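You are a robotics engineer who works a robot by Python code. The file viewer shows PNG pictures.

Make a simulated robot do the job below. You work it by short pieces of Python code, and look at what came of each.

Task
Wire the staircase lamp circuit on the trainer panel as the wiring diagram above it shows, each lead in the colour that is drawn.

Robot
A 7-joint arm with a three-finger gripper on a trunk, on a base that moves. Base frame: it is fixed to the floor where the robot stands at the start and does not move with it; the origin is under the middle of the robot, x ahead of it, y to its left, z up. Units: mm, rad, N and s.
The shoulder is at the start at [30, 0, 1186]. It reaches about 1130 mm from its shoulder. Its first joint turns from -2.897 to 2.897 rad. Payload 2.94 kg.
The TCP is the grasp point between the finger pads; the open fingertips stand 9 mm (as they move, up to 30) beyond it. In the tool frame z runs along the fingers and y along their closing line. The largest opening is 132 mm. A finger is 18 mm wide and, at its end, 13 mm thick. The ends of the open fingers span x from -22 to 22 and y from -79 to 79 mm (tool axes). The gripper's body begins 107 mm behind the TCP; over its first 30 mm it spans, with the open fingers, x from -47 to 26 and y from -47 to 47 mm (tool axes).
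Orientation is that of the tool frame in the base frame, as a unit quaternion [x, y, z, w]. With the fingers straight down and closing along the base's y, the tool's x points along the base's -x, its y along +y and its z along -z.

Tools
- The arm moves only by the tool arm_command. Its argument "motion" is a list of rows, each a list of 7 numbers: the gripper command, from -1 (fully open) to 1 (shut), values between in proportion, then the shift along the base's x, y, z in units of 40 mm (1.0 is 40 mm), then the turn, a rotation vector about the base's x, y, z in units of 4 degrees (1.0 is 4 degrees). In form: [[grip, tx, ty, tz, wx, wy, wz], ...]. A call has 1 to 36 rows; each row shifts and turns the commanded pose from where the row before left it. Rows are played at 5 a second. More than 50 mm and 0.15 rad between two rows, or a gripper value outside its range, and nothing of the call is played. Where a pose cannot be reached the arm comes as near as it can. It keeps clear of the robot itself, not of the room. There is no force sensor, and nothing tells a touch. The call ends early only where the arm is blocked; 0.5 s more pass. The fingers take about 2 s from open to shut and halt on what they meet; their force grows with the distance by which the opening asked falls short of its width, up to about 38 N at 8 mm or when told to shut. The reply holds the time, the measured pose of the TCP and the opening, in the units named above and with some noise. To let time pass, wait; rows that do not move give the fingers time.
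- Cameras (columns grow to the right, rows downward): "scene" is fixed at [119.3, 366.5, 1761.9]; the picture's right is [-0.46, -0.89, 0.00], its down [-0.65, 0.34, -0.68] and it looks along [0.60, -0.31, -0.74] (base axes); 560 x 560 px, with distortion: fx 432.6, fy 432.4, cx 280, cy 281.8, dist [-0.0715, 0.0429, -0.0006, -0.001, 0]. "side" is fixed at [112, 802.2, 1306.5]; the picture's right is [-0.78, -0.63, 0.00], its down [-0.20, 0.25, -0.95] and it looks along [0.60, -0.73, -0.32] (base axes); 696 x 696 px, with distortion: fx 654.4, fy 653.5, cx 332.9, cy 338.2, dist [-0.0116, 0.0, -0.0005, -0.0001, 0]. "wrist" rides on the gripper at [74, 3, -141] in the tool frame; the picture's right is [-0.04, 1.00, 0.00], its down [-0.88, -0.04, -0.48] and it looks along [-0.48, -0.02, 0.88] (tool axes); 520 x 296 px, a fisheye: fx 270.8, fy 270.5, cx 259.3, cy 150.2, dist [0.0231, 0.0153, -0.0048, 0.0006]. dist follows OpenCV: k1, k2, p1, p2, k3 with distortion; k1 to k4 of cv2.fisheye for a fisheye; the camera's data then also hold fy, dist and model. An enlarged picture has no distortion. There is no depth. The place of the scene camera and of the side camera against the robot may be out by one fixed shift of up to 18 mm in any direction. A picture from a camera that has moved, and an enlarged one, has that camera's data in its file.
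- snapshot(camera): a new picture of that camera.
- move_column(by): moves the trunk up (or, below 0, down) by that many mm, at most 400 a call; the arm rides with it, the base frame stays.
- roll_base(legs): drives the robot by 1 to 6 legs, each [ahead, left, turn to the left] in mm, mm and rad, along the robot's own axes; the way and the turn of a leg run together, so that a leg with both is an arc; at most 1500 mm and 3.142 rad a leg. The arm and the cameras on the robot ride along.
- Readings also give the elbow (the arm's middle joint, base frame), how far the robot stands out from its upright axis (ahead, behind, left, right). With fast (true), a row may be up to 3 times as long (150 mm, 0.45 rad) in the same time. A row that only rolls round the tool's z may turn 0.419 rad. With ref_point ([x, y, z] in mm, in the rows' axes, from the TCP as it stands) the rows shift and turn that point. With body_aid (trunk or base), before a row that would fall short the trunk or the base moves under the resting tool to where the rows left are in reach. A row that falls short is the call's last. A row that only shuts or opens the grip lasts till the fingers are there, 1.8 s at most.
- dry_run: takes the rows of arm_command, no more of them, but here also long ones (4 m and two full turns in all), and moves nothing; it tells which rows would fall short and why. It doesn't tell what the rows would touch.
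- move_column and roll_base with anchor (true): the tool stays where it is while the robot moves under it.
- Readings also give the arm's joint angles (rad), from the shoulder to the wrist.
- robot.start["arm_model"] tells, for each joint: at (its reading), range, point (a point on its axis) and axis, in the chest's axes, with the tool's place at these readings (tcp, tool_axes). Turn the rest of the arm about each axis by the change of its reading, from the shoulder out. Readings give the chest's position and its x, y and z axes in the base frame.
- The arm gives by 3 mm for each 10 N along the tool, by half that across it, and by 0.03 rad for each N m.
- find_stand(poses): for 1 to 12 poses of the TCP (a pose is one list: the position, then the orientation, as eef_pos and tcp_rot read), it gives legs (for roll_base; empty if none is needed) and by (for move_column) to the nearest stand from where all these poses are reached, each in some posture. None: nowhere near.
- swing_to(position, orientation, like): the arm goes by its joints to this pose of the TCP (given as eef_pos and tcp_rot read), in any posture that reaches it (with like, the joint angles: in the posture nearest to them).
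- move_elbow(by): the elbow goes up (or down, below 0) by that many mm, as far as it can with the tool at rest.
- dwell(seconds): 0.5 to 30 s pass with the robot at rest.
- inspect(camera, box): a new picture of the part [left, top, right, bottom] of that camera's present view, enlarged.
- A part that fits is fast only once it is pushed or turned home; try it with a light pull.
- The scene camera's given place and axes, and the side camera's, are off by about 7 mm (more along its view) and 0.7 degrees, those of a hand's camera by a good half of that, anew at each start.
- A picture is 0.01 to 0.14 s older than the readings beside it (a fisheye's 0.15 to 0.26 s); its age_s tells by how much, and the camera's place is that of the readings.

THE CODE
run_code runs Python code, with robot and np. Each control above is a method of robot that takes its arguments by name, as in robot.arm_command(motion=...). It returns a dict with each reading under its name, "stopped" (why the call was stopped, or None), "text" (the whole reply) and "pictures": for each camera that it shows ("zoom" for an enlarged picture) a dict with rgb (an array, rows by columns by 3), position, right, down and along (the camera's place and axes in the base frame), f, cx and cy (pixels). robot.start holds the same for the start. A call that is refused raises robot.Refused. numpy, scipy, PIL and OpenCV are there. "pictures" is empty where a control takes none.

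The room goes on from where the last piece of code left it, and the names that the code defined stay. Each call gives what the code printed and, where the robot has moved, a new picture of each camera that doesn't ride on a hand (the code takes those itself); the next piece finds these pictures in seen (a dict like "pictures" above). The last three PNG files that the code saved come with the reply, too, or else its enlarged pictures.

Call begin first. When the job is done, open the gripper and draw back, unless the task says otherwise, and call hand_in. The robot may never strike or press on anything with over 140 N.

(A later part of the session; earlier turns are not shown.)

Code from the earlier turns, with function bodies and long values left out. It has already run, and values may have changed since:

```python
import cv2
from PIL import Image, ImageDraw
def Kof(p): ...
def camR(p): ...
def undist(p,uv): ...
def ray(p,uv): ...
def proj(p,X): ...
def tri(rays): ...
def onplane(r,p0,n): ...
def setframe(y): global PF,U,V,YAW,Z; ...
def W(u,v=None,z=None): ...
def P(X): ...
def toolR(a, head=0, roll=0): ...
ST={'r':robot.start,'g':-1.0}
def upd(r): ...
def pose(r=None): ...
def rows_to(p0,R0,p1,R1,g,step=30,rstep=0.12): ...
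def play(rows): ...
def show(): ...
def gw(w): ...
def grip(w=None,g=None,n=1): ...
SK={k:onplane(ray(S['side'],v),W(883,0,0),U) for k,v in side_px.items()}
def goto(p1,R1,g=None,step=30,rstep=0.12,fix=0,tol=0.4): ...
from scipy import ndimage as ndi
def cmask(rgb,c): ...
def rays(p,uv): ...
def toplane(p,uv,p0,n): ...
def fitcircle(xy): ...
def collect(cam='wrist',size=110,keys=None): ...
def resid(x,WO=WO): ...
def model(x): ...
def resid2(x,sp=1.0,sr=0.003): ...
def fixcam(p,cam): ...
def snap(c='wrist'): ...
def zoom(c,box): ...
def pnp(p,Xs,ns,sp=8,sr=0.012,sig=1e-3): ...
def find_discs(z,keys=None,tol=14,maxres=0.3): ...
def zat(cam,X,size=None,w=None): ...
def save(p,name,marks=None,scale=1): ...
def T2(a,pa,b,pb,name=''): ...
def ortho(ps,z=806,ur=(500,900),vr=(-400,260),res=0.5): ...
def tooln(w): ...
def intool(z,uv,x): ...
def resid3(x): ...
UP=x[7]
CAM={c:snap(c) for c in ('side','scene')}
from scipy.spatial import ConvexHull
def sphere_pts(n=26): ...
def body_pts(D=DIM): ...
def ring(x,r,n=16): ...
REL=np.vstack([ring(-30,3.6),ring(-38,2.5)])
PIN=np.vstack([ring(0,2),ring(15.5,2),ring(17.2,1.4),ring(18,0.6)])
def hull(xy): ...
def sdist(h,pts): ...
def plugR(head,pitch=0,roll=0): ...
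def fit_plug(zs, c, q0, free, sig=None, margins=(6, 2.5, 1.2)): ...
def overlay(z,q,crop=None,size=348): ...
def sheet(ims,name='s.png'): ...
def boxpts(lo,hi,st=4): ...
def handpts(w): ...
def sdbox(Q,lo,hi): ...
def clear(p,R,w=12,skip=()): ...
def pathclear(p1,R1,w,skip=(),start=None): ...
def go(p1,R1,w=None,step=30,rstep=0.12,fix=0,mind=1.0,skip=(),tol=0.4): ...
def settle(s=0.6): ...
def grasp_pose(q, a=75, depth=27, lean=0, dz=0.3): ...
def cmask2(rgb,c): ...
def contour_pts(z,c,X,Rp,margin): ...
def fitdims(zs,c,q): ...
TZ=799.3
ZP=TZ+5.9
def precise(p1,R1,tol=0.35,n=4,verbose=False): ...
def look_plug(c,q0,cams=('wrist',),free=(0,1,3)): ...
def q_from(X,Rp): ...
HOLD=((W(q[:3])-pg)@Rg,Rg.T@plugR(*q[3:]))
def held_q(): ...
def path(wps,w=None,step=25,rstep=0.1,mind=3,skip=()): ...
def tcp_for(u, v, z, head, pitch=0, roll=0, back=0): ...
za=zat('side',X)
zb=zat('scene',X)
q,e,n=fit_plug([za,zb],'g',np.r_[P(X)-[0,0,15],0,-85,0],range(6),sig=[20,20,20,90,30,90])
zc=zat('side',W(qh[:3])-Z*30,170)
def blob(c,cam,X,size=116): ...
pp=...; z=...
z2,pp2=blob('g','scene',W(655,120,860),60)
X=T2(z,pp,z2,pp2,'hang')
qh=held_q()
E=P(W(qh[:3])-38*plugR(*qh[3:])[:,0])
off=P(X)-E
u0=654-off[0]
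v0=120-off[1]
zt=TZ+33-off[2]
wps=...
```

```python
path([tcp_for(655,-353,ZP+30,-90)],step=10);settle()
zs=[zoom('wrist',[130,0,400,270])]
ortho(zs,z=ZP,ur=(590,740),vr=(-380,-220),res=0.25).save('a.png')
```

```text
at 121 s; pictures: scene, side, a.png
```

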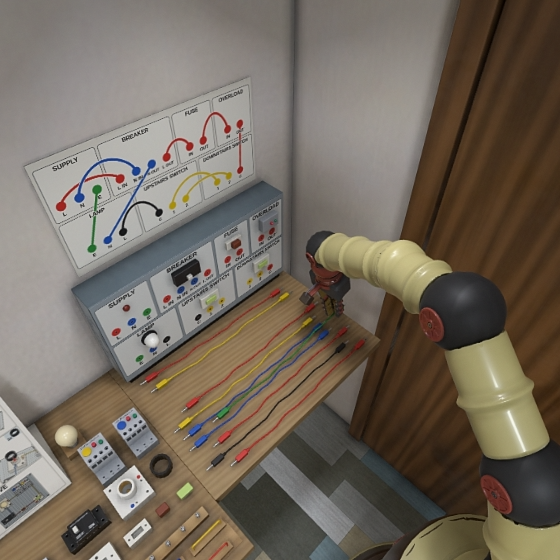

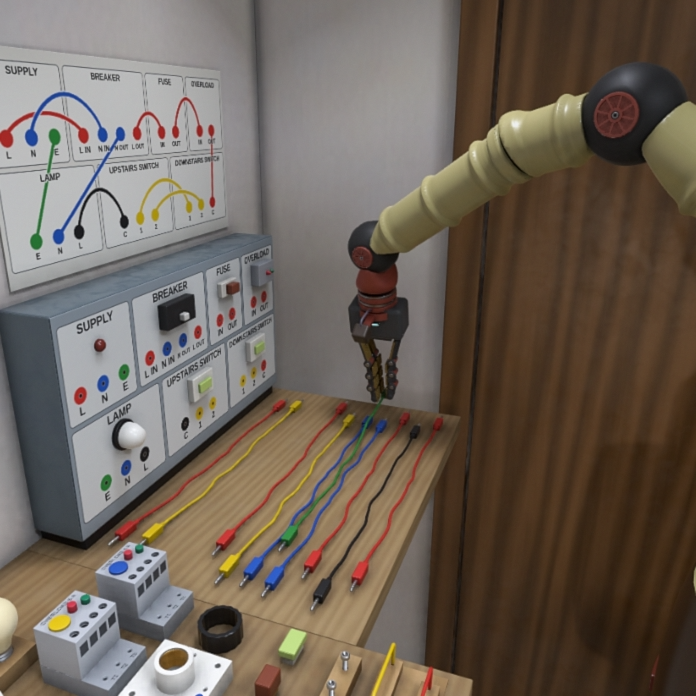

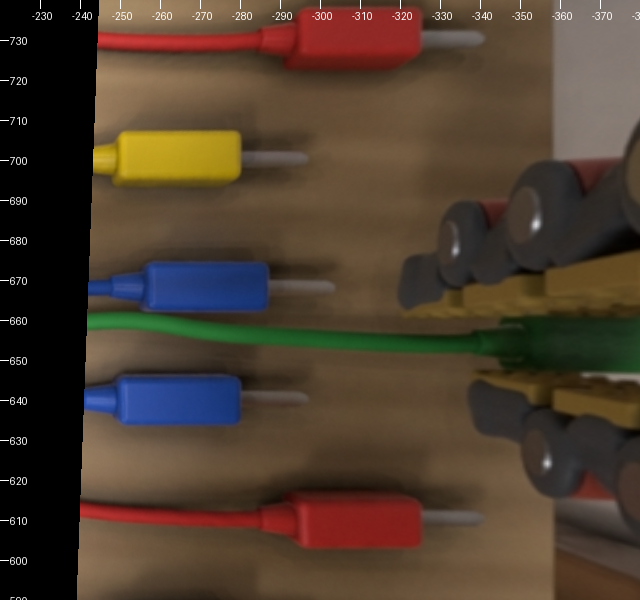

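```python
def putdown(u,v,head,roll=0,dz=0.6):
    p1,R1=tcp_for(u,v,ZP+dz,head,roll=roll)
    go(p1+Z*5,R1,step=8,skip=('table',));precise(p1+Z*5,R1,tol=0.8,n=2)
    go(p1,R1,step=2,skip=('table',));settle(0.5);grip(20,n=2);settle(0.5)
    p,R=pose();go(p+Z*40,R,step=8,skip=('table',))
putdown(655,-353,-90)
settle();q,e,n,zs=look_plug('g',[655,-353,ZP,-90,0,0]);print(q,e,n)
qr=[841,-291,ZP,-90,0,0]
for a in (75,80,85):
  for lean in (10,14,18):
    p1,R1=grasp_pose(qr,a=a,lean=lean);print(a,lean,P(p1),clear(p1,R1,19,skip=('table',)),clear(p1+Z*25,R1,19,skip=('table',))[0],[round((p1+R1@c)[2]-TZ,1) for c in ([21,6,29],[4,6,29],[-4,6,29],[9,-6,29],[-9,-6,29])])
sheet([overlay(zs[0],q,None,400)])
```

```text
[ 656.074 -351.918  805.2    -90.466    0.       0.   ] 0.04889415656612288 [236]
75 10 [ 836.411 -256.919  831.323] [('swD', 2.5), ('rockD', 4.9), ('panel', 11.6)] ('rockD', 5.8) [np.float64(0.1), np.float64(4.5), np.float64(6.5), np.float64(1.1), np.float64(5.7)]
75 14 [ 834.412 -256.703  831.722] [('swD', 12.2), ('panel', 13.1), ('rockD', 13.3)] ('rockD', 12.4) [np.float64(1.4), np.float64(5.7), np.float64(7.7), np.float64(1.5), np.float64(6.1)]
75 18 [ 832.248 -256.411  832.236] [('panel', 14.9), ('rockD', 21.3), ('swD', 22.1)] ('panel', 14.9) [np.float64(3.0), np.float64(7.2), np.float64(9.1), np.float64(2.2), np.float64(6.7)]
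80 10 [ 836.486 -259.416  830.902] [('swD', 2.4), ('rockD', 4.6), ('panel', 11.8)] ('rockD', 5.6) [np.float64(0.9), np.float64(3.8), np.float64(5.2), np.float64(0.9), np.float64(4.0)]
80 14 [ 834.449 -259.225  831.574] [('swD', 12.1), ('rockD', 13.2), ('panel', 13.5)] ('rockD', 12.4) [np.float64(2.5), np.float64(5.3), np.float64(6.7), np.float64(1.6), np.float64(4.6)]
80 18 [ 832.295 -259.033  832.09 ] [('panel', 15.4), ('rockD', 21.1), ('swD', 22.0)] ('panel', 15.4) [np.float64(4.0), np.float64(6.8), np.float64(8.1), np.float64(2.3), np.float64(5.3)]
85 10 [ 836.55  -261.758  830.535] [('swD', 2.7), ('rockD', 4.6), ('panel', 12.1)] ('rockD', 5.6) [np.float64(2.0), np.float64(3.5), np.float64(4.2), np.float64(1.0), np.float64(2.5)]
85 14 [ 834.539 -261.664  831.212] [('swD', 12.5), ('rockD', 13.2), ('panel', 13.8)] ('rockD', 12.5) [np.float64(3.6), np.float64(5.0), np.float64(5.7), np.float64(1.7), np.float64(3.2)]
85 18 [ 832.411 -261.568  831.736] [('panel', 15.9), ('rockD', 21.2), ('swD', 22.5)] ('panel', 15.9) [np.float64(5.1), np.float64(6.5), np.float64(7.1), np.float64(2.4), np.float64(3.9)]
at 129 s; pictures: scene, side, s.png
```

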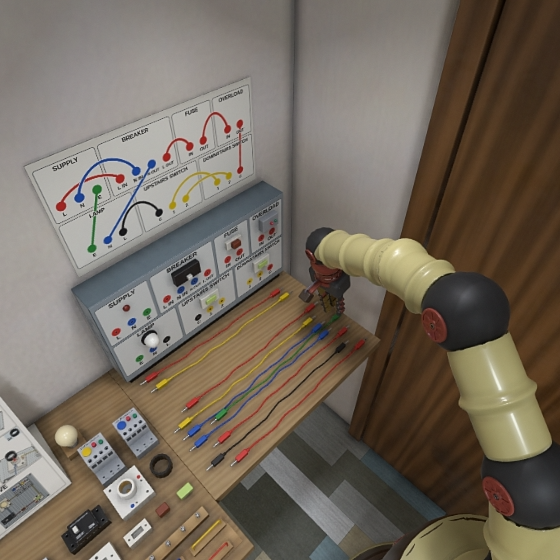

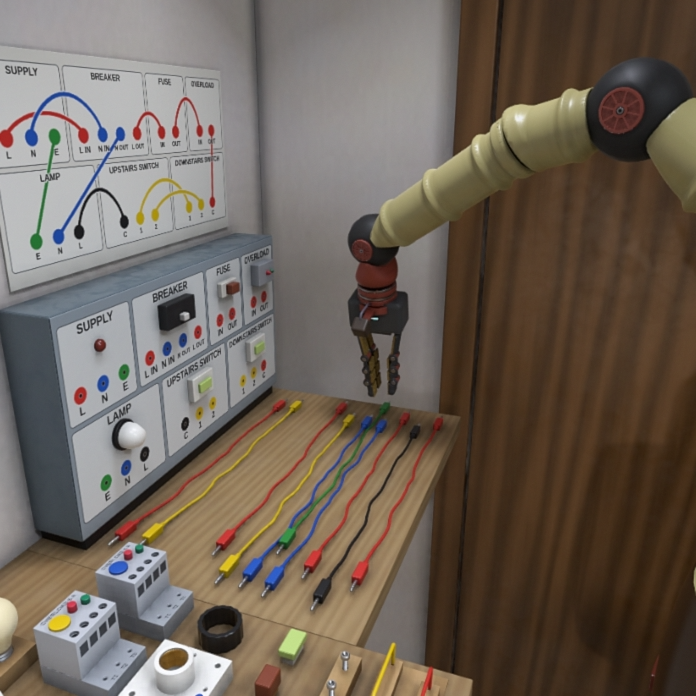

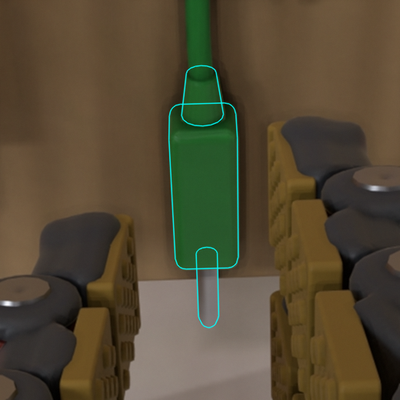

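```python
def approach(c,q0,a=75,depth=27,lean=0,w=20,h=45,dz=0.3,shift=0):
    p1,R1=grasp_pose(q0,a,depth,lean,dz)
    go(p1+Z*h,R1,w=w);settle(0.8)
    q,e,n,zs=look_plug(c,q0);print('seen',q,round(e,2),n)
    p1,R1=grasp_pose(q,a,depth,lean,dz)
    go(p1+Z*16,R1,step=10);precise(p1+Z*16,R1,tol=0.7,n=3)
    q,e,n,zs=look_plug(c,q);print('seen',q,round(e,2),n)
    ST['ap']=(c,q,a,depth,lean,dz,shift);return q,zs[0]
def descend():
    c,q,a,depth,lean,dz,shift=ST['ap']
    p1,R1=grasp_pose(q,a,depth,lean,dz);p1=p1+R1[:,1]*shift
    go(p1+Z*4,R1,step=4,skip=('table',));settle(0.5)
    go(p1,R1,step=2,skip=('table',));settle(0.5);e=P(pose()[0]-p1);print('down err',e)
    if np.linalg.norm(e)>0.8 and e[2]<2:
        go(p1,R1,skip=('table',));settle(0.5);print('down err',P(pose()[0]-p1))
def take(lift=40):
    global HOLD
    c,q=ST['ap'][:2]
    q,e,n,zs=look_plug(c,q);print('before',q,round(e,2),n);z0=overlay(zs[0],q,None,400)
    grip(8,n=2);grip(g=1,n=2);pg,Rg=pose();print('grip',ST['r']['grip_width'])
    X=(W(q[:3])-pg)@Rg;X[1]=0;Rp=Rg.T@plugR(*q[3:]);e=Rp[:,0].copy();e[1]=0;e/=np.linalg.norm(e);yy=np.array([0,1.,0])
    HOLD=(X,np.array([e,yy,np.cross(e,yy)]).T)
    go(pg+Z*lift,Rg,step=8,skip=('table',));settle();qh=held_q()
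    z=zat('wrist',W(qh[:3])-12*plugR(*qh[3:])[:,0]);print('grip',ST['r']['grip_width'],'held',HOLD[0],HOLD[1][:,0])
    return [z0,overlay(z,qh,None,400)]
go(W(760,-270,920),toolR(78,-90,13))
q,z=approach('r',qr,a=78,depth=23,lean=13,w=18)
descend()
zs=[zat(cc,W(q[:3])-12*plugR(q[3])[:,0]) for cc in ('side','wrist')]
sheet([overlay(z,q,None,460)]+[overlay(z,q,c,460) for z,c in zip(zs,(100,None))])
```

```text
seen [ 841.139 -292.069  805.2    -92.422    0.       0.   ] 0.05 [138]
seen [ 841.269 -291.194  805.2    -91.792    0.       0.   ] 0.08 [167]
down err [-1.931 -1.839  0.994]
down err [ 0.583 -0.231  1.094]
at 141 s; pictures: scene, side, s.png
```

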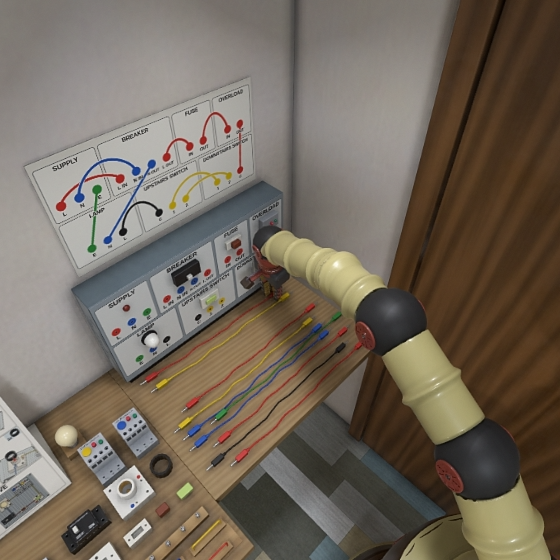

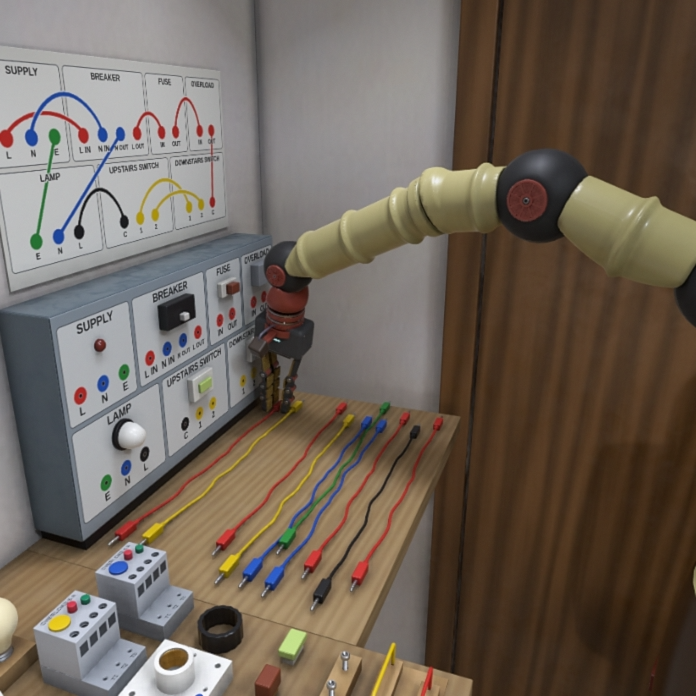

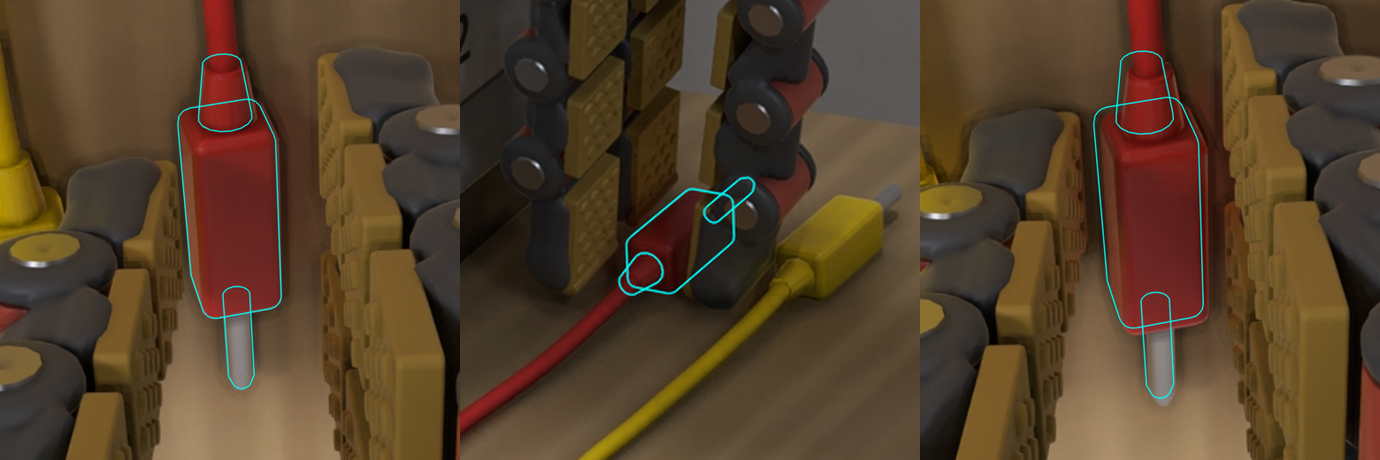

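```python
ims=take(30);sheet(ims);show()
```

```text
before [ 841.804 -292.448  805.2    -90.864    0.       0.   ] 0.12 [169]
grip 12.9
grip 12.4 held [-22.477   0.     33.686] [-0.977  0.     0.214]
t 144.7 tcp(uvz) [ 836.873 -260.697  860.1  ] zaxis [ 0.207 -0.215 -0.954] grip 12.4 q [-0.058, 0.81, 0.185, 0.962, -0.197, 0.925, 1.477] elbow [403.5, 19.9, 1236.9] trunk [-62.0, 478.0]
at 145 s; pictures: scene, side, s.png
```

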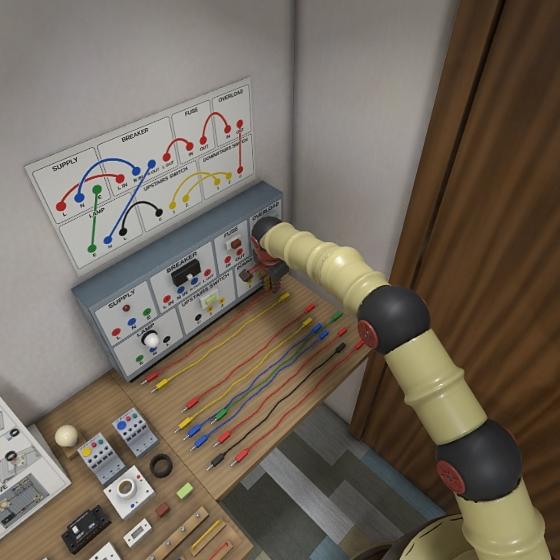

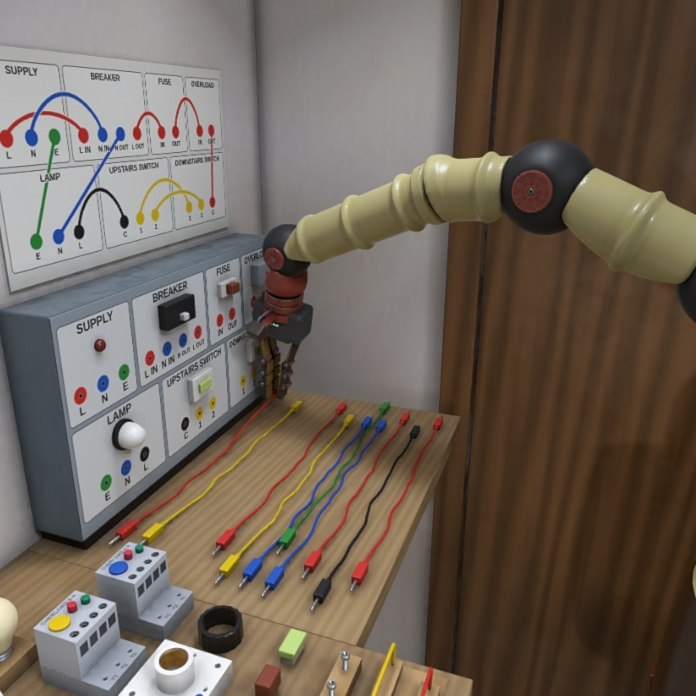

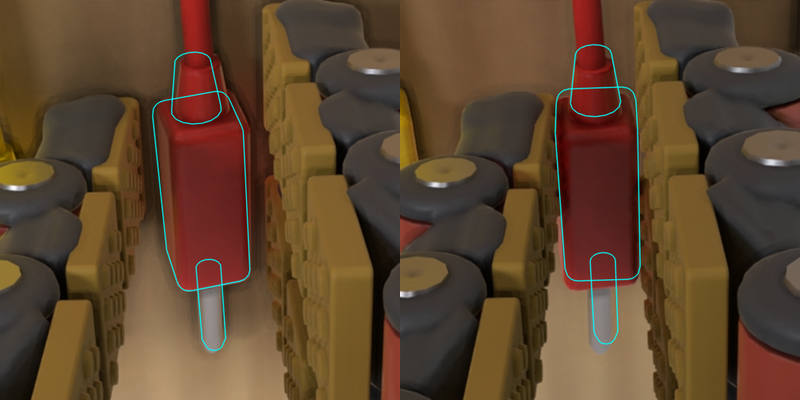

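```python
wps=[tcp_for(790,-250,ZP+70,-90,roll=13,back=38)]
for th in (25,40,55,70,85):
    wps.append(tcp_for(750,122-345*np.cos(np.radians(th)),ZP+345*np.sin(np.radians(th)),-90,pitch=th*0.2,roll=13+th*0.2,back=38))
path(wps,step=20)
path([tcp_for(770,85,ZP+400,-90,pitch=20,roll=35,back=38),tcp_for(775,85,ZP+455,-90,pitch=20,roll=40,back=38)],step=6)
path([tcp_for(680,80,ZP+450,-90,pitch=20,roll=25,back=38)],step=5)
settle(8)
z,pp=blob('r','side',W(687,120,865),45);z2,pp2=blob('r','scene',W(687,120,865),25);X=T2(z,pp,z2,pp2,'hang');qh=held_q();E=P(W(qh[:3])-38*plugR(*qh[3:])[:,0]);print(E,P(X)-E)
sheet([cv2.resize(z['rgb'],(300,300)),cv2.resize(z2['rgb'],(300,300))])
```

```text
hang [688.839 123.245 869.814] 5.1
[ 678.59    81.524 1255.117] [  10.249   41.721 -385.303]
at 168 s; pictures: scene, side, s.png
```

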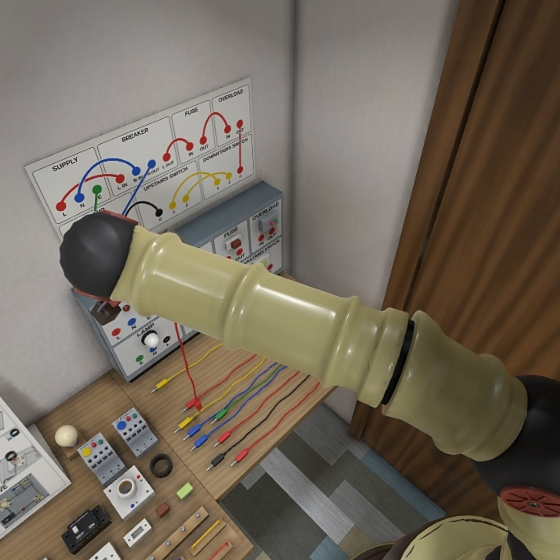

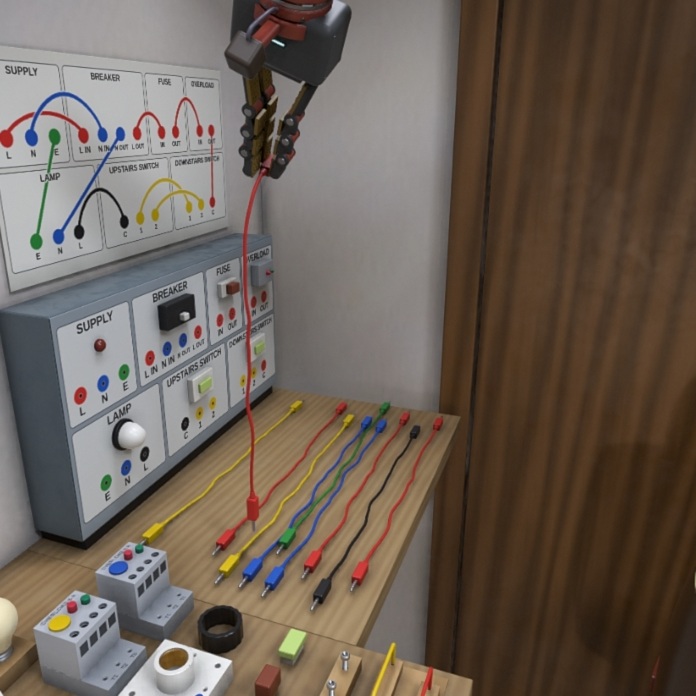

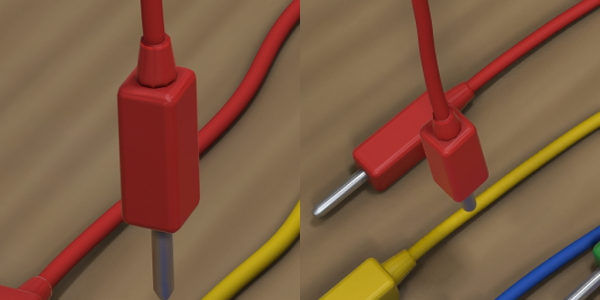

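```python
X=T2(z,(163*696/300,297*696/300),z2,(170*560/300,210*560/300),'tip');off=P(X)-E;print(off)
u0=684-off[0];v0=116-off[1];zt=TZ-off[2]
wps=[tcp_for(u0,v0,zt+3,-90,pitch=20,roll=25,back=38),tcp_for(u0,v0-15,zt-6,-90,pitch=20,roll=25,back=38),tcp_for(u0+2,v0-50,zt-24,-90,pitch=20,roll=22,back=38)]
path(wps,step=6)
wps=[tcp_for(685,60-372*np.cos(np.radians(th)),ZP+372*np.sin(np.radians(th)),-90,pitch=th*0.25,roll=th*0.25,back=38) for th in (75,65,55,45,35,25,15,8)]
path(wps,step=15)
path([tcp_for(688,-351,ZP+25,-90)],step=10)
putdown(688,-351,-90)
settle();q,e,n,zs=look_plug('r',[688,-351,ZP,-90,0,0]);print(q,e,n)
go(W(640,-330,1000),toolR(70,-45));go(W(560,-330,1050),toolR(70,-20));settle()
def top(name='top.png',res=0.6):
    zs=[zoom('scene',[110,250,400,540]),zoom('scene',[130,330,290,490]),zoom('scene',[230,260,390,420])]
    ortho(zs,z=ZP-2,res=res).save(name)
top()
```

```text
tip [685.632 120.996 833.055] 0.23
[   7.042   39.472 -422.063]
[ 688.513 -349.324  805.2    -91.549    0.       0.   ] 0.048720126390993046 [233]
at 194 s; pictures: scene, side, top.png
```

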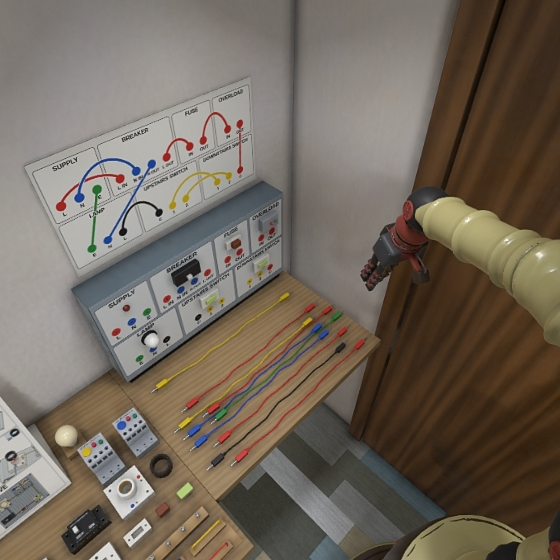

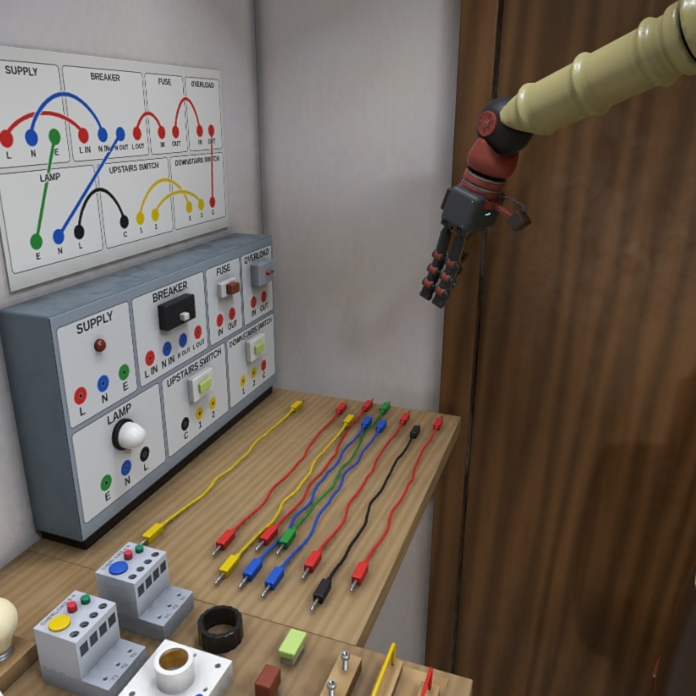

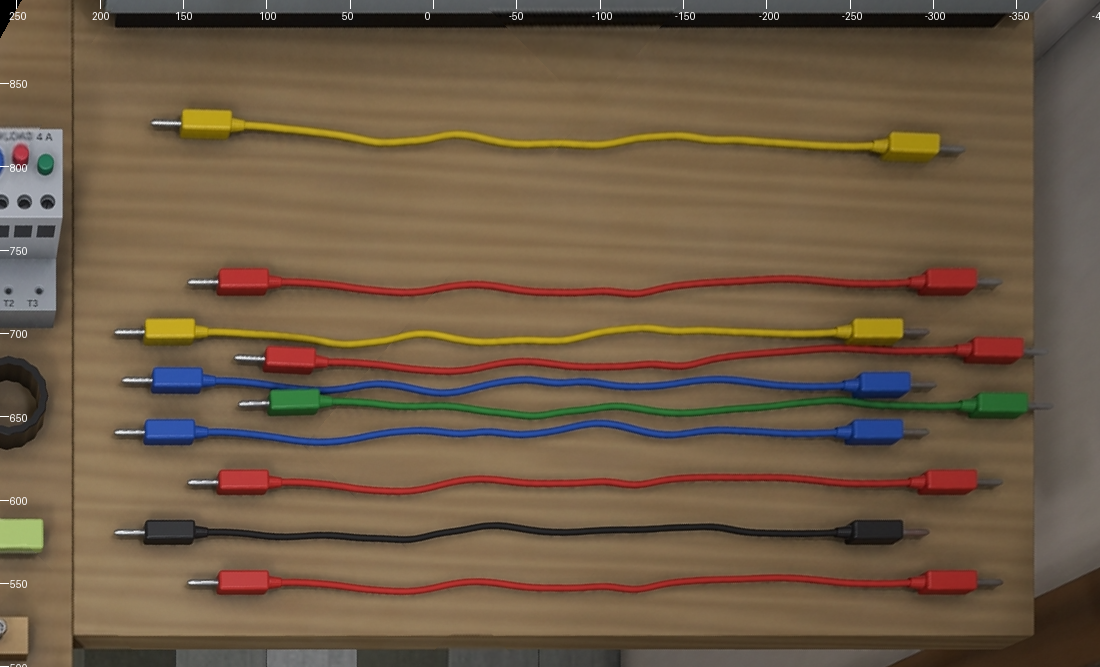

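```python
qy=[812,-303,ZP,-93,0,0]
for lean in (0,3,5):
    p1,R1=grasp_pose(qy,lean=lean,depth=26);print(lean,clear(p1,R1,20,skip=('table',)),clear(p1+Z*45,R1,20,skip=('table',)))
go(W(740,-270,950),toolR(75,-80,3))
q,z=approach('y',qy,a=76,depth=26,lean=3,w=20,h=35)
descend()
sheet(take(30));show()
```

```text
0 [('rockD', 1.8), ('swD', 4.1), ('fuse', 4.5)] [('ovl', -0.1), ('ovbtn', 14.1), ('rockD', 15.5)]
3 [('rockD', 8.6), ('swD', 11.0), ('fuse', 16.9)] [('ovl', 9.7), ('rockD', 20.2), ('swD', 21.2)]
5 [('rockD', 13.1), ('swD', 15.4), ('fuse', 24.4)] [('ovl', 15.9), ('rockD', 23.0), ('ovbtn', 24.3)]
seen [ 810.322 -300.307  805.2    -92.44     0.       0.   ] 0.09 [253]
seen [ 810.684 -296.473  805.2    -92.349    0.       0.   ] 0.27 [272]
down err [-0.433  0.644  0.293]
down err [-0.638 -0.971  0.793]
before [ 810.898 -302.944  805.2    -92.727    0.       0.   ] 0.24 [225]
grip 12.2
grip 12.2 held [-30.478   0.     36.152] [-0.97   0.     0.242]
t 210.7 tcp(uvz) [ 809.994 -263.918  863.9  ] zaxis [ 0.042 -0.244 -0.969] grip 12.2 q [-0.068, 0.843, 0.204, 0.848, -0.25, 1.148, 1.463] elbow [411.3, 26.9, 1221.9] trunk [-60.0, 480.0]
at 211 s; pictures: scene, side, s.png
```

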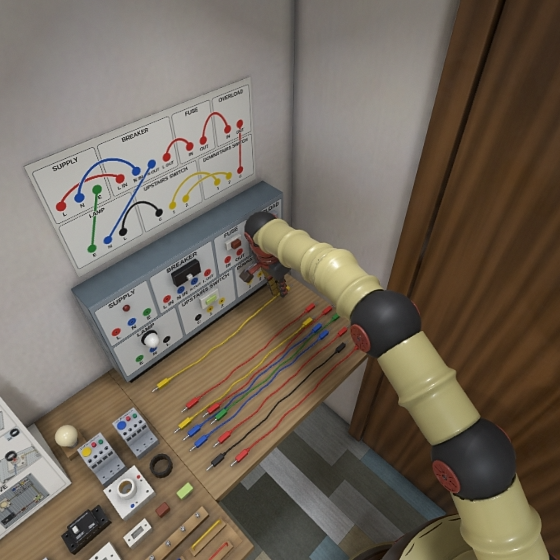

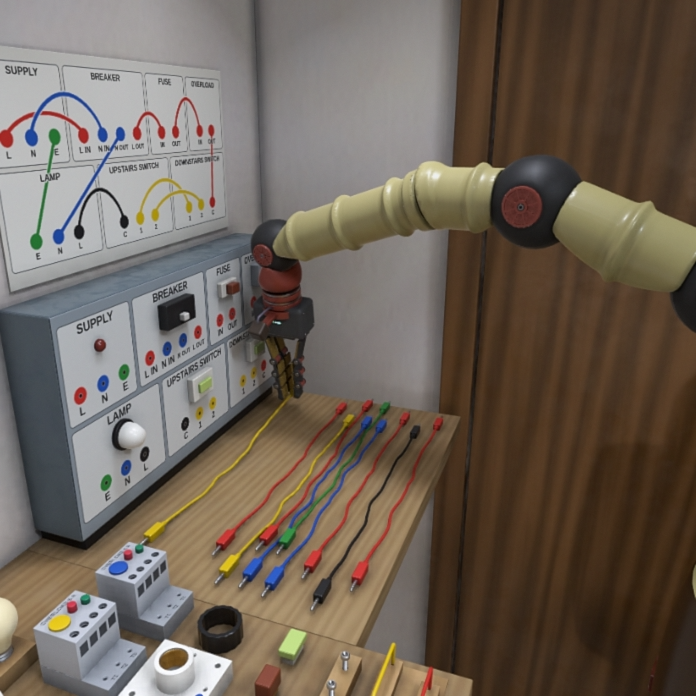

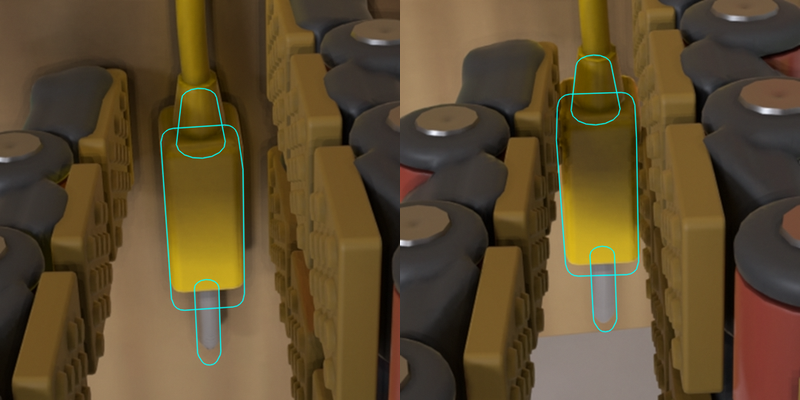

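```python
from scipy.optimize import minimize
def grads(z,sg):
    key=('gr',sg)
    if key not in z:
        f=np.log(z['rgb'].astype(np.float32)+12);f=cv2.GaussianBlur(f,(0,0),sg)
        L=f.mean(2);ch=np.dstack([L,1.5*(f[...,0]-f[...,1]),1.5*(f[...,1]-f[...,2])])
        z[key]=(cv2.Sobel(ch,cv2.CV_32F,1,0,ksize=3)/8*sg*2.5,cv2.Sobel(ch,cv2.CV_32F,0,1,ksize=3)/8*sg*2.5)
    return z[key]
def sil(z,q,parts='bpr',front=None):
    # 3D-anchored silhouette samples: (3D point in plug frame, image normal, weight)
    X=W(q[:3]);Rp=plugR(*q[3:]);M={'b':body_pts(),'p':PIN,'r':REL};H={};V3={}
    for k in 'bpr':
        xy=proj(z,X+M[k]@Rp.T);vi=ConvexHull(xy).vertices;H[k]=xy[vi];V3[k]=M[k][vi]
    mm=np.linalg.norm(X-z['position'])/z['f'];P3=[];N=[];Wt=[]
    behind=(z['position']-X)@Rp[:,0]<0
    for k in parts:
        h=H[k];v=V3[k]
        for i in range(len(h)):
            j=(i+1)%len(h);e=h[j]-h[i];L=np.linalg.norm(e)*mm
            if L<1e-6: continue
            n=max(1,int(L/0.5));t=(np.arange(n)+0.5)/n
            p3=v[i]+t[:,None]*(v[j]-v[i]);p2=h[i]+t[:,None]*e;ok=np.ones(n,bool)
            for o in 'bpr':
                if o==k or (k=='b' and o==('p' if behind else 'r')): continue
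                ok&=sdist(H[o],p2)*mm>0.2
            if front is not None: ok&=p3[:,0]>front
            P3.append(p3[ok]);N.append(np.tile(np.array([e[1],-e[0]])/np.linalg.norm(e),(ok.sum(),1)));Wt.append(np.full(ok.sum(),L/n*(2 if k=='p' else 1)))
    return np.vstack(P3),np.vstack(N),np.concatenate(Wt)
def escore(z,sl,q,sg,cap=0.35):
    P3,N,Wt=sl;xy=proj(z,W(q[:3])+P3@plugR(*q[3:]).T);gx,gy=grads(z,sg);co=[xy[:,1],xy[:,0]]
    d=np.stack([ndi.map_coordinates(gx[...,c],co,order=1)*N[:,0]+ndi.map_coordinates(gy[...,c],co,order=1)*N[:,1] for c in range(3)],1)
    m=np.linalg.norm(d,axis=1);return (Wt*np.tanh(m/cap)).sum()/Wt.sum()
def edge_fit(zs,q0,basis,grid,parts='bpr',front=None,prior=None):
    # basis: rows of 6-vectors; grid: list of 1-D arrays for the first rows
    q0=np.array(q0,float);B=np.array(basis,float);pr=np.zeros(len(B)) if prior is None else np.array(prior,float)
    pf=[(parts[i] if isinstance(parts,list) else parts,front[i] if isinstance(front,list) else front) for i in range(len(zs))]
    def mk(q): return [sil(z,q,*a) for z,a in zip(zs,pf)]
    sgs=[[max(1.0,round(s*z['f']/np.linalg.norm(W(q0[:3])-z['position']),1)) for z in zs] for s in (0.35,0.12)]
    sl=mk(q0)
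    def sc(y,l): return np.mean([escore(z,s,q0+y@B,sg) for z,s,sg in zip(zs,sl,sgs[l])])-((pr*y)**2).sum()
    G=np.stack(np.meshgrid(*grid,indexing='ij'),-1).reshape(-1,len(grid));G=np.c_[G,np.zeros((len(G),len(B)-len(grid)))]
    y=G[np.argmax([sc(g,0) for g in G])]
    for l,st in ((0,0.5),(1,0.2)):
        sl=mk(q0+y@B)
        r=minimize(lambda y:-sc(y,l),y,method='Nelder-Mead',options=dict(initial_simplex=np.vstack([y,y+st*np.eye(len(B))]),xatol=0.02,fatol=1e-4));y=r.x
    return q0+y@B,-r.fun
def fit_table(zs,q0,rng=5):
    h=np.radians(q0[3]);c,s=np.cos(h),np.sin(h)
    B=[[c,s,0,0,0,0],[-s,c,0,0,0,0],[-s*0.26*2,c*0.26*2,0,2,0,0]]
    return edge_fit(zs,q0,B,[np.arange(-rng,rng+.1,0.7),np.arange(-rng*0.6,rng*0.6+.1,0.6),np.array([-1.5,0,1.5])])
def look_plug(c,q0,cams=('wrist',),rng=4):
    zs=[zat(cc,W(q0[:3])-12*plugR(q0[3])[:,0]) for cc in cams]
    q,e=fit_table(zs,np.r_[q0[:4],0,0],rng);return q,e,0,zs
def relay(vfar0,u1,v1,sgn,th_end=35,up=None):
    # sgn=-1: the held plug points to -v (right plug held), the far plug lies to the left; vfar0/v1: v of the far plug's wire exit before/after
    hd=90*sgn;qh=held_q();u0=up or min(qh[0],785)
    wps=[tcp_for(u0,vfar0+sgn*358*np.cos(np.radians(th)),ZP+358*np.sin(np.radians(th)),hd,pitch=th*0.2,roll=-sgn*(5+th*0.35),back=38) for th in (15,30,45,60,75,85)]
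    path(wps,step=20)
    path([tcp_for(u0,vfar0+sgn*10,ZP+400,hd,pitch=20,roll=-sgn*38,back=38),tcp_for(u0,vfar0,ZP+452,hd,pitch=20,roll=-sgn*40,back=38)],step=7)
    ue=u1-8;ve=v1-sgn*56+sgn*40
    path([tcp_for(ue,ve,ZP+450,hd,pitch=20,roll=-sgn*35,back=38)],step=6);settle(6)
    zt=TZ+422
    path([tcp_for(ue,ve,zt+3,hd,pitch=20,roll=-sgn*33,back=38),tcp_for(ue,ve+sgn*15,zt-6,hd,pitch=20,roll=-sgn*33,back=38),tcp_for(ue+3,ve+sgn*50,zt-24,hd,pitch=20,roll=-sgn*28,back=38)],step=6)
    path([tcp_for(u1,v1+sgn*372*np.cos(np.radians(th)),ZP+372*np.sin(np.radians(th)),hd,pitch=th*0.25,roll=-sgn*th*0.3,back=38) for th in np.linspace(75,th_end,5)],step=15)
HOLD=(HOLD[0]-3*HOLD[1][:,0],HOLD[1])
relay(113,775,20,-1,th_end=45)
path([tcp_for(790,-254,960,-45),tcp_for(820,-254,895,-10),tcp_for(UP-34,-254,874,0)],step=15);settle();show();print(held_q())
qh=held_q();zs=[zat(cc,W(qh[:3])+8*U) for cc in ('side','scene','wrist')]
sheet([overlay(z,qh,c,460) for z,c in zip(zs,(90,90,None))])
```

```text
t 243.5 tcp(uvz) [ 809.582 -254.751  902.4  ] zaxis [ 0.235 -0.003 -0.972] grip 12.2 q [0.019, 0.688, 0.264, 0.955, 0.087, 1.005, -0.363] elbow [379.0, -7.5, 1267.4] trunk [-60.0, 480.0]
[ 844.698 -254.959  874.439   -0.239   -0.418   -0.127]
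at 243 s; pictures: scene, side, s.png
```

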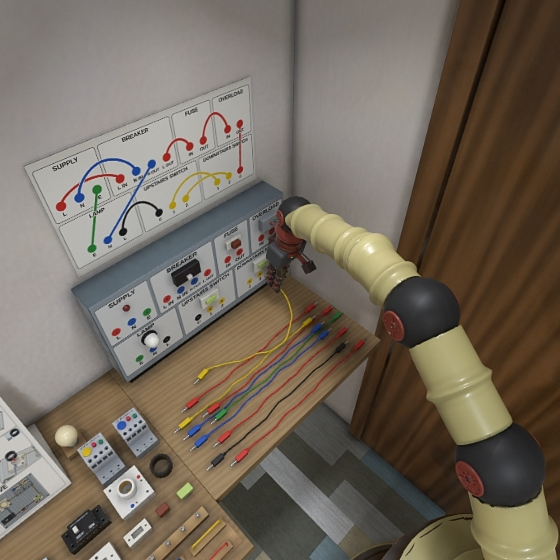

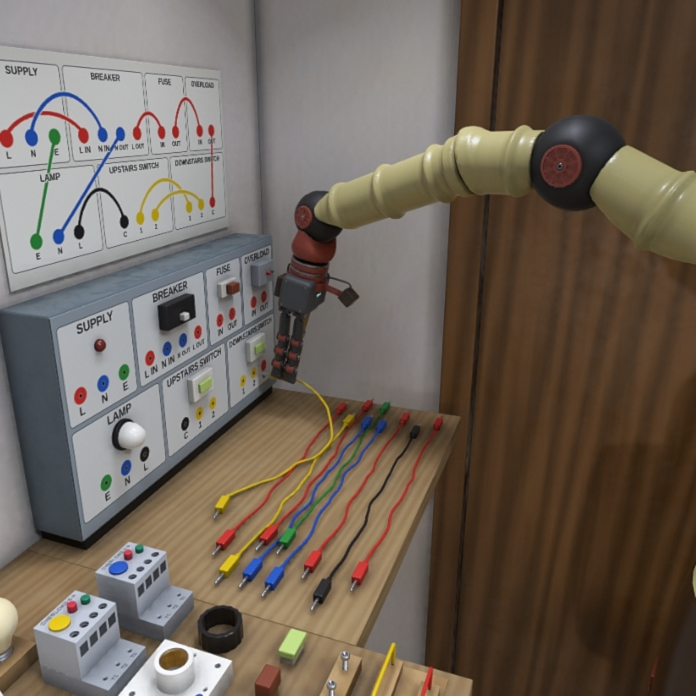

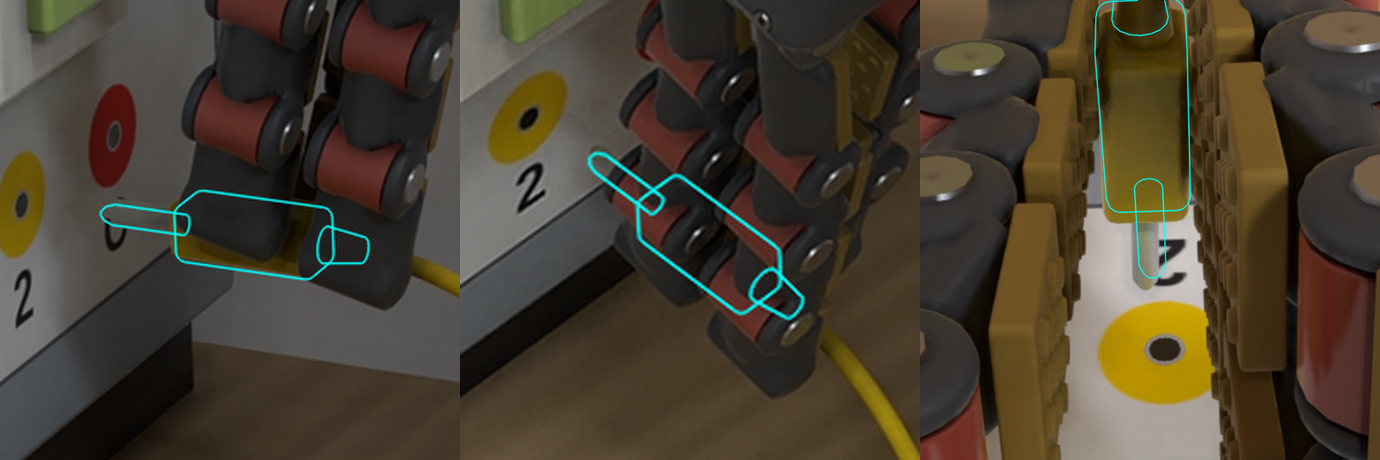

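```python
def crop(z,X,mm,size=460,gain=1):
    c=proj(z,X)[0];r=mm*z['f']/np.linalg.norm(X-z['position'])/2;s=size/(2*r)
    q=dict((k,v) for k,v in z.items() if isinstance(k,str))
    M=np.array([[s,0,-(c[0]-r)*s],[0,s,-(c[1]-r)*s]])
    q['rgb']=np.clip(cv2.warpAffine(z['rgb'],M,(size,size),flags=cv2.INTER_CUBIC).astype(float)*gain,0,255).astype(np.uint8)
    q['f']=z['f']*s;q['cx']=(z['cx']-(c[0]-r))*s;q['cy']=(z['cy']-(c[1]-r))*s
    if 'fy' in q: q['fy']=z['fy']*s
    return q
Xt=W(qh[:3])+12*U
B=[[0,0,1,0,0,0],[1,0,0,0,0,0],[0,1,0,0,0,0],[0,0,0,3,0,0],[0,0,0,0,3,0]]
q,e=edge_fit([zs[0],zs[2]],qh,B,[np.arange(-2,2.1,0.5),np.arange(-3,3.1,0.7),np.arange(-1.5,1.6,0.5)],parts=['p','pb'],front=[-1,-4],prior=[0,0,0,0.1,0.1]);print(q,e,q-qh)
cs=[crop(z,Xt,45,gain=1.5) for z in zs]
Image.fromarray(np.vstack([np.hstack([c['rgb'] for c in cs]),np.hstack([overlay(c,q,None,460) for c in cs])])).save('s.png')
```

```text
[ 846.32  -255.579  875.055   -1.891    0.403   -0.127] 0.4683232050921403 [ 1.622 -0.62   0.616 -1.652  0.821  0.   ]
at 243 s; pictures: s.png
```

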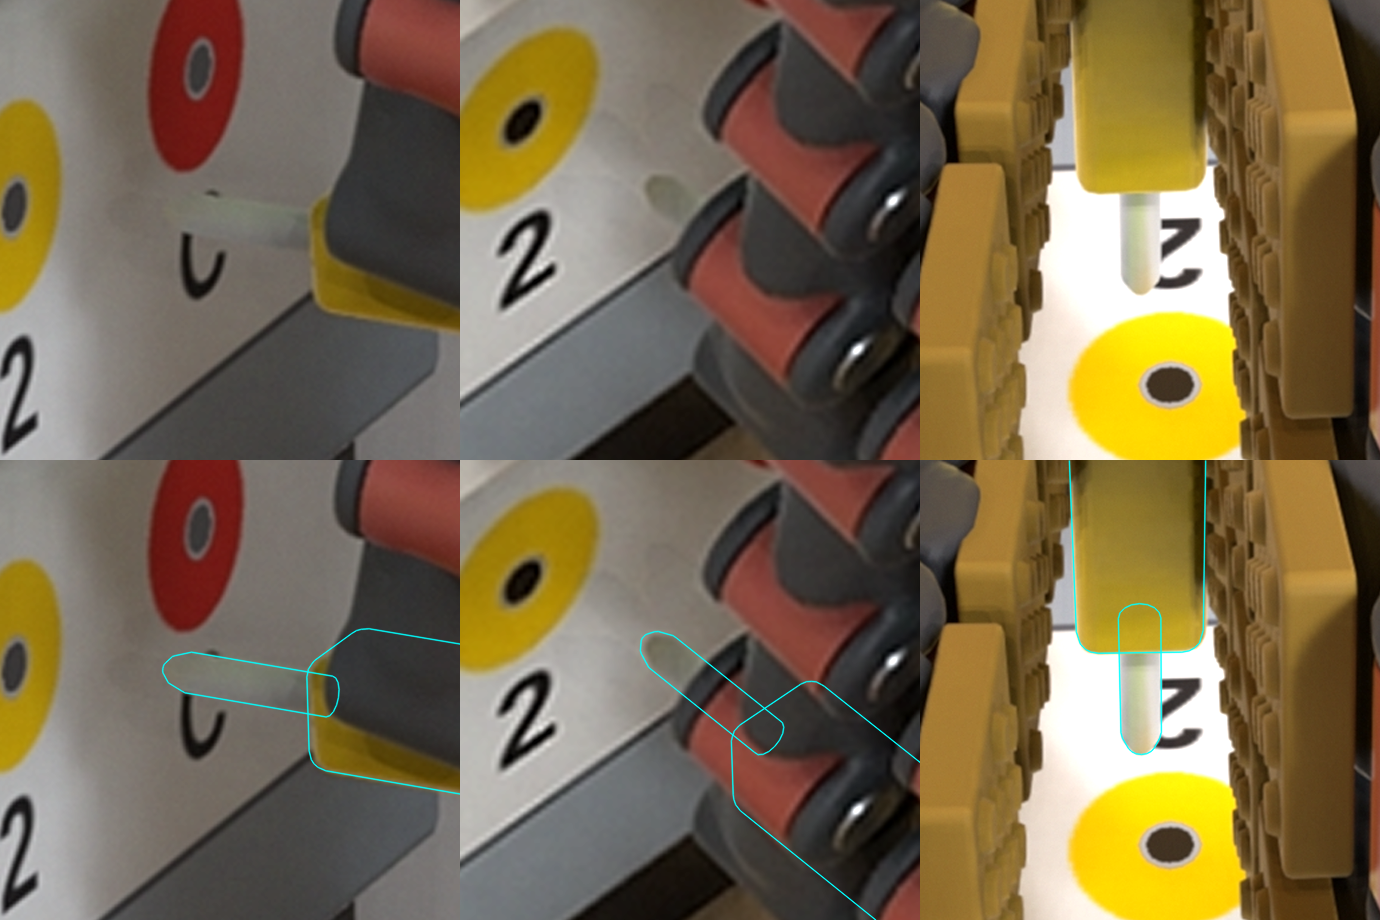

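```python
def hidden(Xs,cam,pad=0.6):
    p,R=pose();h=ST['r']['grip_width']/2+0.3;A=(Xs-p)@R;o=(cam-p)@R;d=o-A;hid=np.zeros(len(A),bool)
    for (x0,x1,s) in ((-22,-4,1),(4,22,1),(-9,9,-1)):
        for (z0,z1,y0,t,e) in ((8,29.5,0,13.5,0),(-60,8,0,5,0),(-60,8,5,20.5,1)):
            ys=sorted([s*(h+y0),s*(h+t)]);lo=np.array([x0-e-pad,ys[0],z0]);hi=np.array([x1+e+pad,ys[1],z1+pad])
            with np.errstate(all='ignore'):
                t1=(lo-A)/d;t2=(hi-A)/d
            tn=np.minimum(t1,t2).max(1);tf=np.maximum(t1,t2).min(1);hid|=(tn<tf)&(tf>0.001)&(tn<1)
    return hid
_sil0=sil
def sil(z,q,parts='bpr',front=None):
    P3,N,Wt=_sil0(z,q,parts,front)
    Xs=W(q[:3])+P3@plugR(*q[3:]).T;ok=~hidden(Xs,z['position'])&(Xs@U<UP-0.3)
    if ok.sum()<3: ok[:]=True;Wt=Wt*0+1e-9
    return P3[ok],N[ok],Wt[ok]
def escore(z,sl,q,sg,cap=0.35):
    P3,N,Wt=sl
    if Wt.sum()<1e-3: return 0.
    xy=proj(z,W(q[:3])+P3@plugR(*q[3:]).T);gx,gy=grads(z,sg);co=[xy[:,1],xy[:,0]]
    d=np.stack([ndi.map_coordinates(gx[...,c],co,order=1)*N[:,0]+ndi.map_coordinates(gy[...,c],co,order=1)*N[:,1] for c in range(3)],1)
    m=np.linalg.norm(d,axis=1);return (Wt*np.tanh(m/cap)).sum()/(Wt.sum()+15)
def socket_shift(z,k,q=None,rad=(2.5,10.45)):
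    t=np.linspace(0,2*np.pi,72,endpoint=False);D=np.cos(t)[:,None]*V+np.sin(t)[:,None]*Z
    Xs=np.vstack([SK[k]+r*D for r in rad]);Tn=np.vstack([np.cross(U,D)]*len(rad));xy=proj(z,Xs);tt=proj(z,Xs+0.1*Tn)-xy;N=np.c_[tt[:,1],-tt[:,0]]/np.linalg.norm(tt,axis=1)[:,None]
    ok=~hidden(Xs,z['position'],1.0)
    if q is not None:
        for part in (body_pts(),PIN): ok&=sdist(hull(proj(z,W(q[:3])+part@plugR(*q[3:]).T)),xy)>1.0*z['f']/np.linalg.norm(SK[k]-z['position'])
    Xs,N=Xs[ok],N[ok]
    def sc(y,sg):
        xy=proj(z,Xs+y[0]*V+y[1]*Z);gx,gy=grads(z,sg);co=[xy[:,1],xy[:,0]]
        d=np.stack([ndi.map_coordinates(gx[...,c],co,order=1)*N[:,0]+ndi.map_coordinates(gy[...,c],co,order=1)*N[:,1] for c in range(3)],1)
        return np.tanh(np.linalg.norm(d,axis=1)/0.6).mean()
    G=[(a,b) for a in np.arange(-3,3.1,0.4) for b in np.arange(-4,4.1,0.4)];y=np.array(max(G,key=lambda g:sc(g,2.5)))
    r=minimize(lambda y:-sc(y,1.5),y,method='Nelder-Mead',options=dict(initial_simplex=np.vstack([y,y+0.2*np.eye(2)]),xatol=0.02));return r.x,-r.fun
def drawsock(im,z,k):
    t=np.linspace(0,2*np.pi,40);D=np.cos(t)[:,None]*V+np.sin(t)[:,None]*Z
    for r in (2.5,10.45): cv2.polylines(im,[(proj(z,SK[k]+r*D)*16).astype(np.int32)],True,(255,0,255),1,cv2.LINE_AA,4)
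    return im
def measure(k,rng=2.0,update=True,size=400,ang=True):
    global HOLD
    qh=held_q();Xt=W(qh[:3])+10*plugR(*qh[3:])[:,0]
    zs=[zat(cc,Xt) for cc in ('side','scene','wrist')]
    sh,s=socket_shift(zs[2],k,qh);zs[2]['position']=zs[2]['position']-sh[0]*V-sh[1]*Z
    B=[[0,0,1,0,0,0],[1,0,0,0,0,0],[0,1,0,0,0,0]]+([[0,0,0,3,0,0],[0,0,0,0,3,0]] if ang else [])
    q,e=edge_fit(zs,qh,B,[np.arange(-rng,rng+.1,0.5),np.arange(-rng-0.5,rng+.6,0.5),np.arange(-rng,rng+.1,0.5)],parts='pb',front=[-28,-28,-4],prior=[0,0,0]+([0.1,0.1] if ang else []))
    tip=P(W(q[:3])+18*plugR(*q[3:])[:,0]-SK[k])
    print('sock shift',sh.round(2),round(s,2),'| fit',round(e,2),'d',(q-qh)[:5].round(2),'| tip-socket',tip.round(2),'ang',q[3:5].round(1))
    if update:
        p,R=pose();HOLD=((W(q[:3])-p)@R,R.T@plugR(*q[3:]))
    cs=[crop(z,Xt,50,size,gain=g) for z,g in zip(zs,(1.5,1.4,1.0))]
    ST['ims']=[drawsock(overlay(c,q,None,size),c,k) for c in cs];ST['raw']=[c['rgb'] for c in cs]
    return tip,q
def both(): Image.fromarray(np.vstack([np.hstack(ST['raw']),np.hstack(ST['ims'])])).save('s.png')
tip,q=measure('dn2')
sv,sz=P(SK['dn2'])[1:]
p1,R1=tcp_for(UP-22,sv,sz,0);print(clear(p1,R1),[ (d,clear(*tcp_for(UP-d,sv,sz,0))[0]) for d in (0,2,4)])
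go(p1,R1,step=4);precise(p1,R1,n=3,verbose=True)
tip,q=measure('dn2');both()
```

```text
sock shift [-0.12  0.61] 0.92 | fit 0.36 d [ 0.85 -0.49  0.72 -1.64  0.55] | tip-socket [-16.36  -2.36   1.1 ] ang [-1.9  0.1]
[('ovbtn', 15.5), ('ovl', 20.8), ('rockD', 20.8)] [(0, ('ovbtn', -1.9)), (2, ('ovbtn', -1.9)), (4, ('ovbtn', -0.7))]
  err [-0.887 -0.968  0.926] 0.0022
  err [0.396 0.405 1.326] 0.0022
  err [-0.376  1.599 -0.574] 0.0022
sock shift [-0.09  0.69] 0.9 | fit 0.51 d [-0.13  1.1   0.23  0.33  0.65] | tip-socket [-3.78 -0.28  0.96] ang [0.4 0.6]
at 247 s; pictures: scene, side, s.png
```

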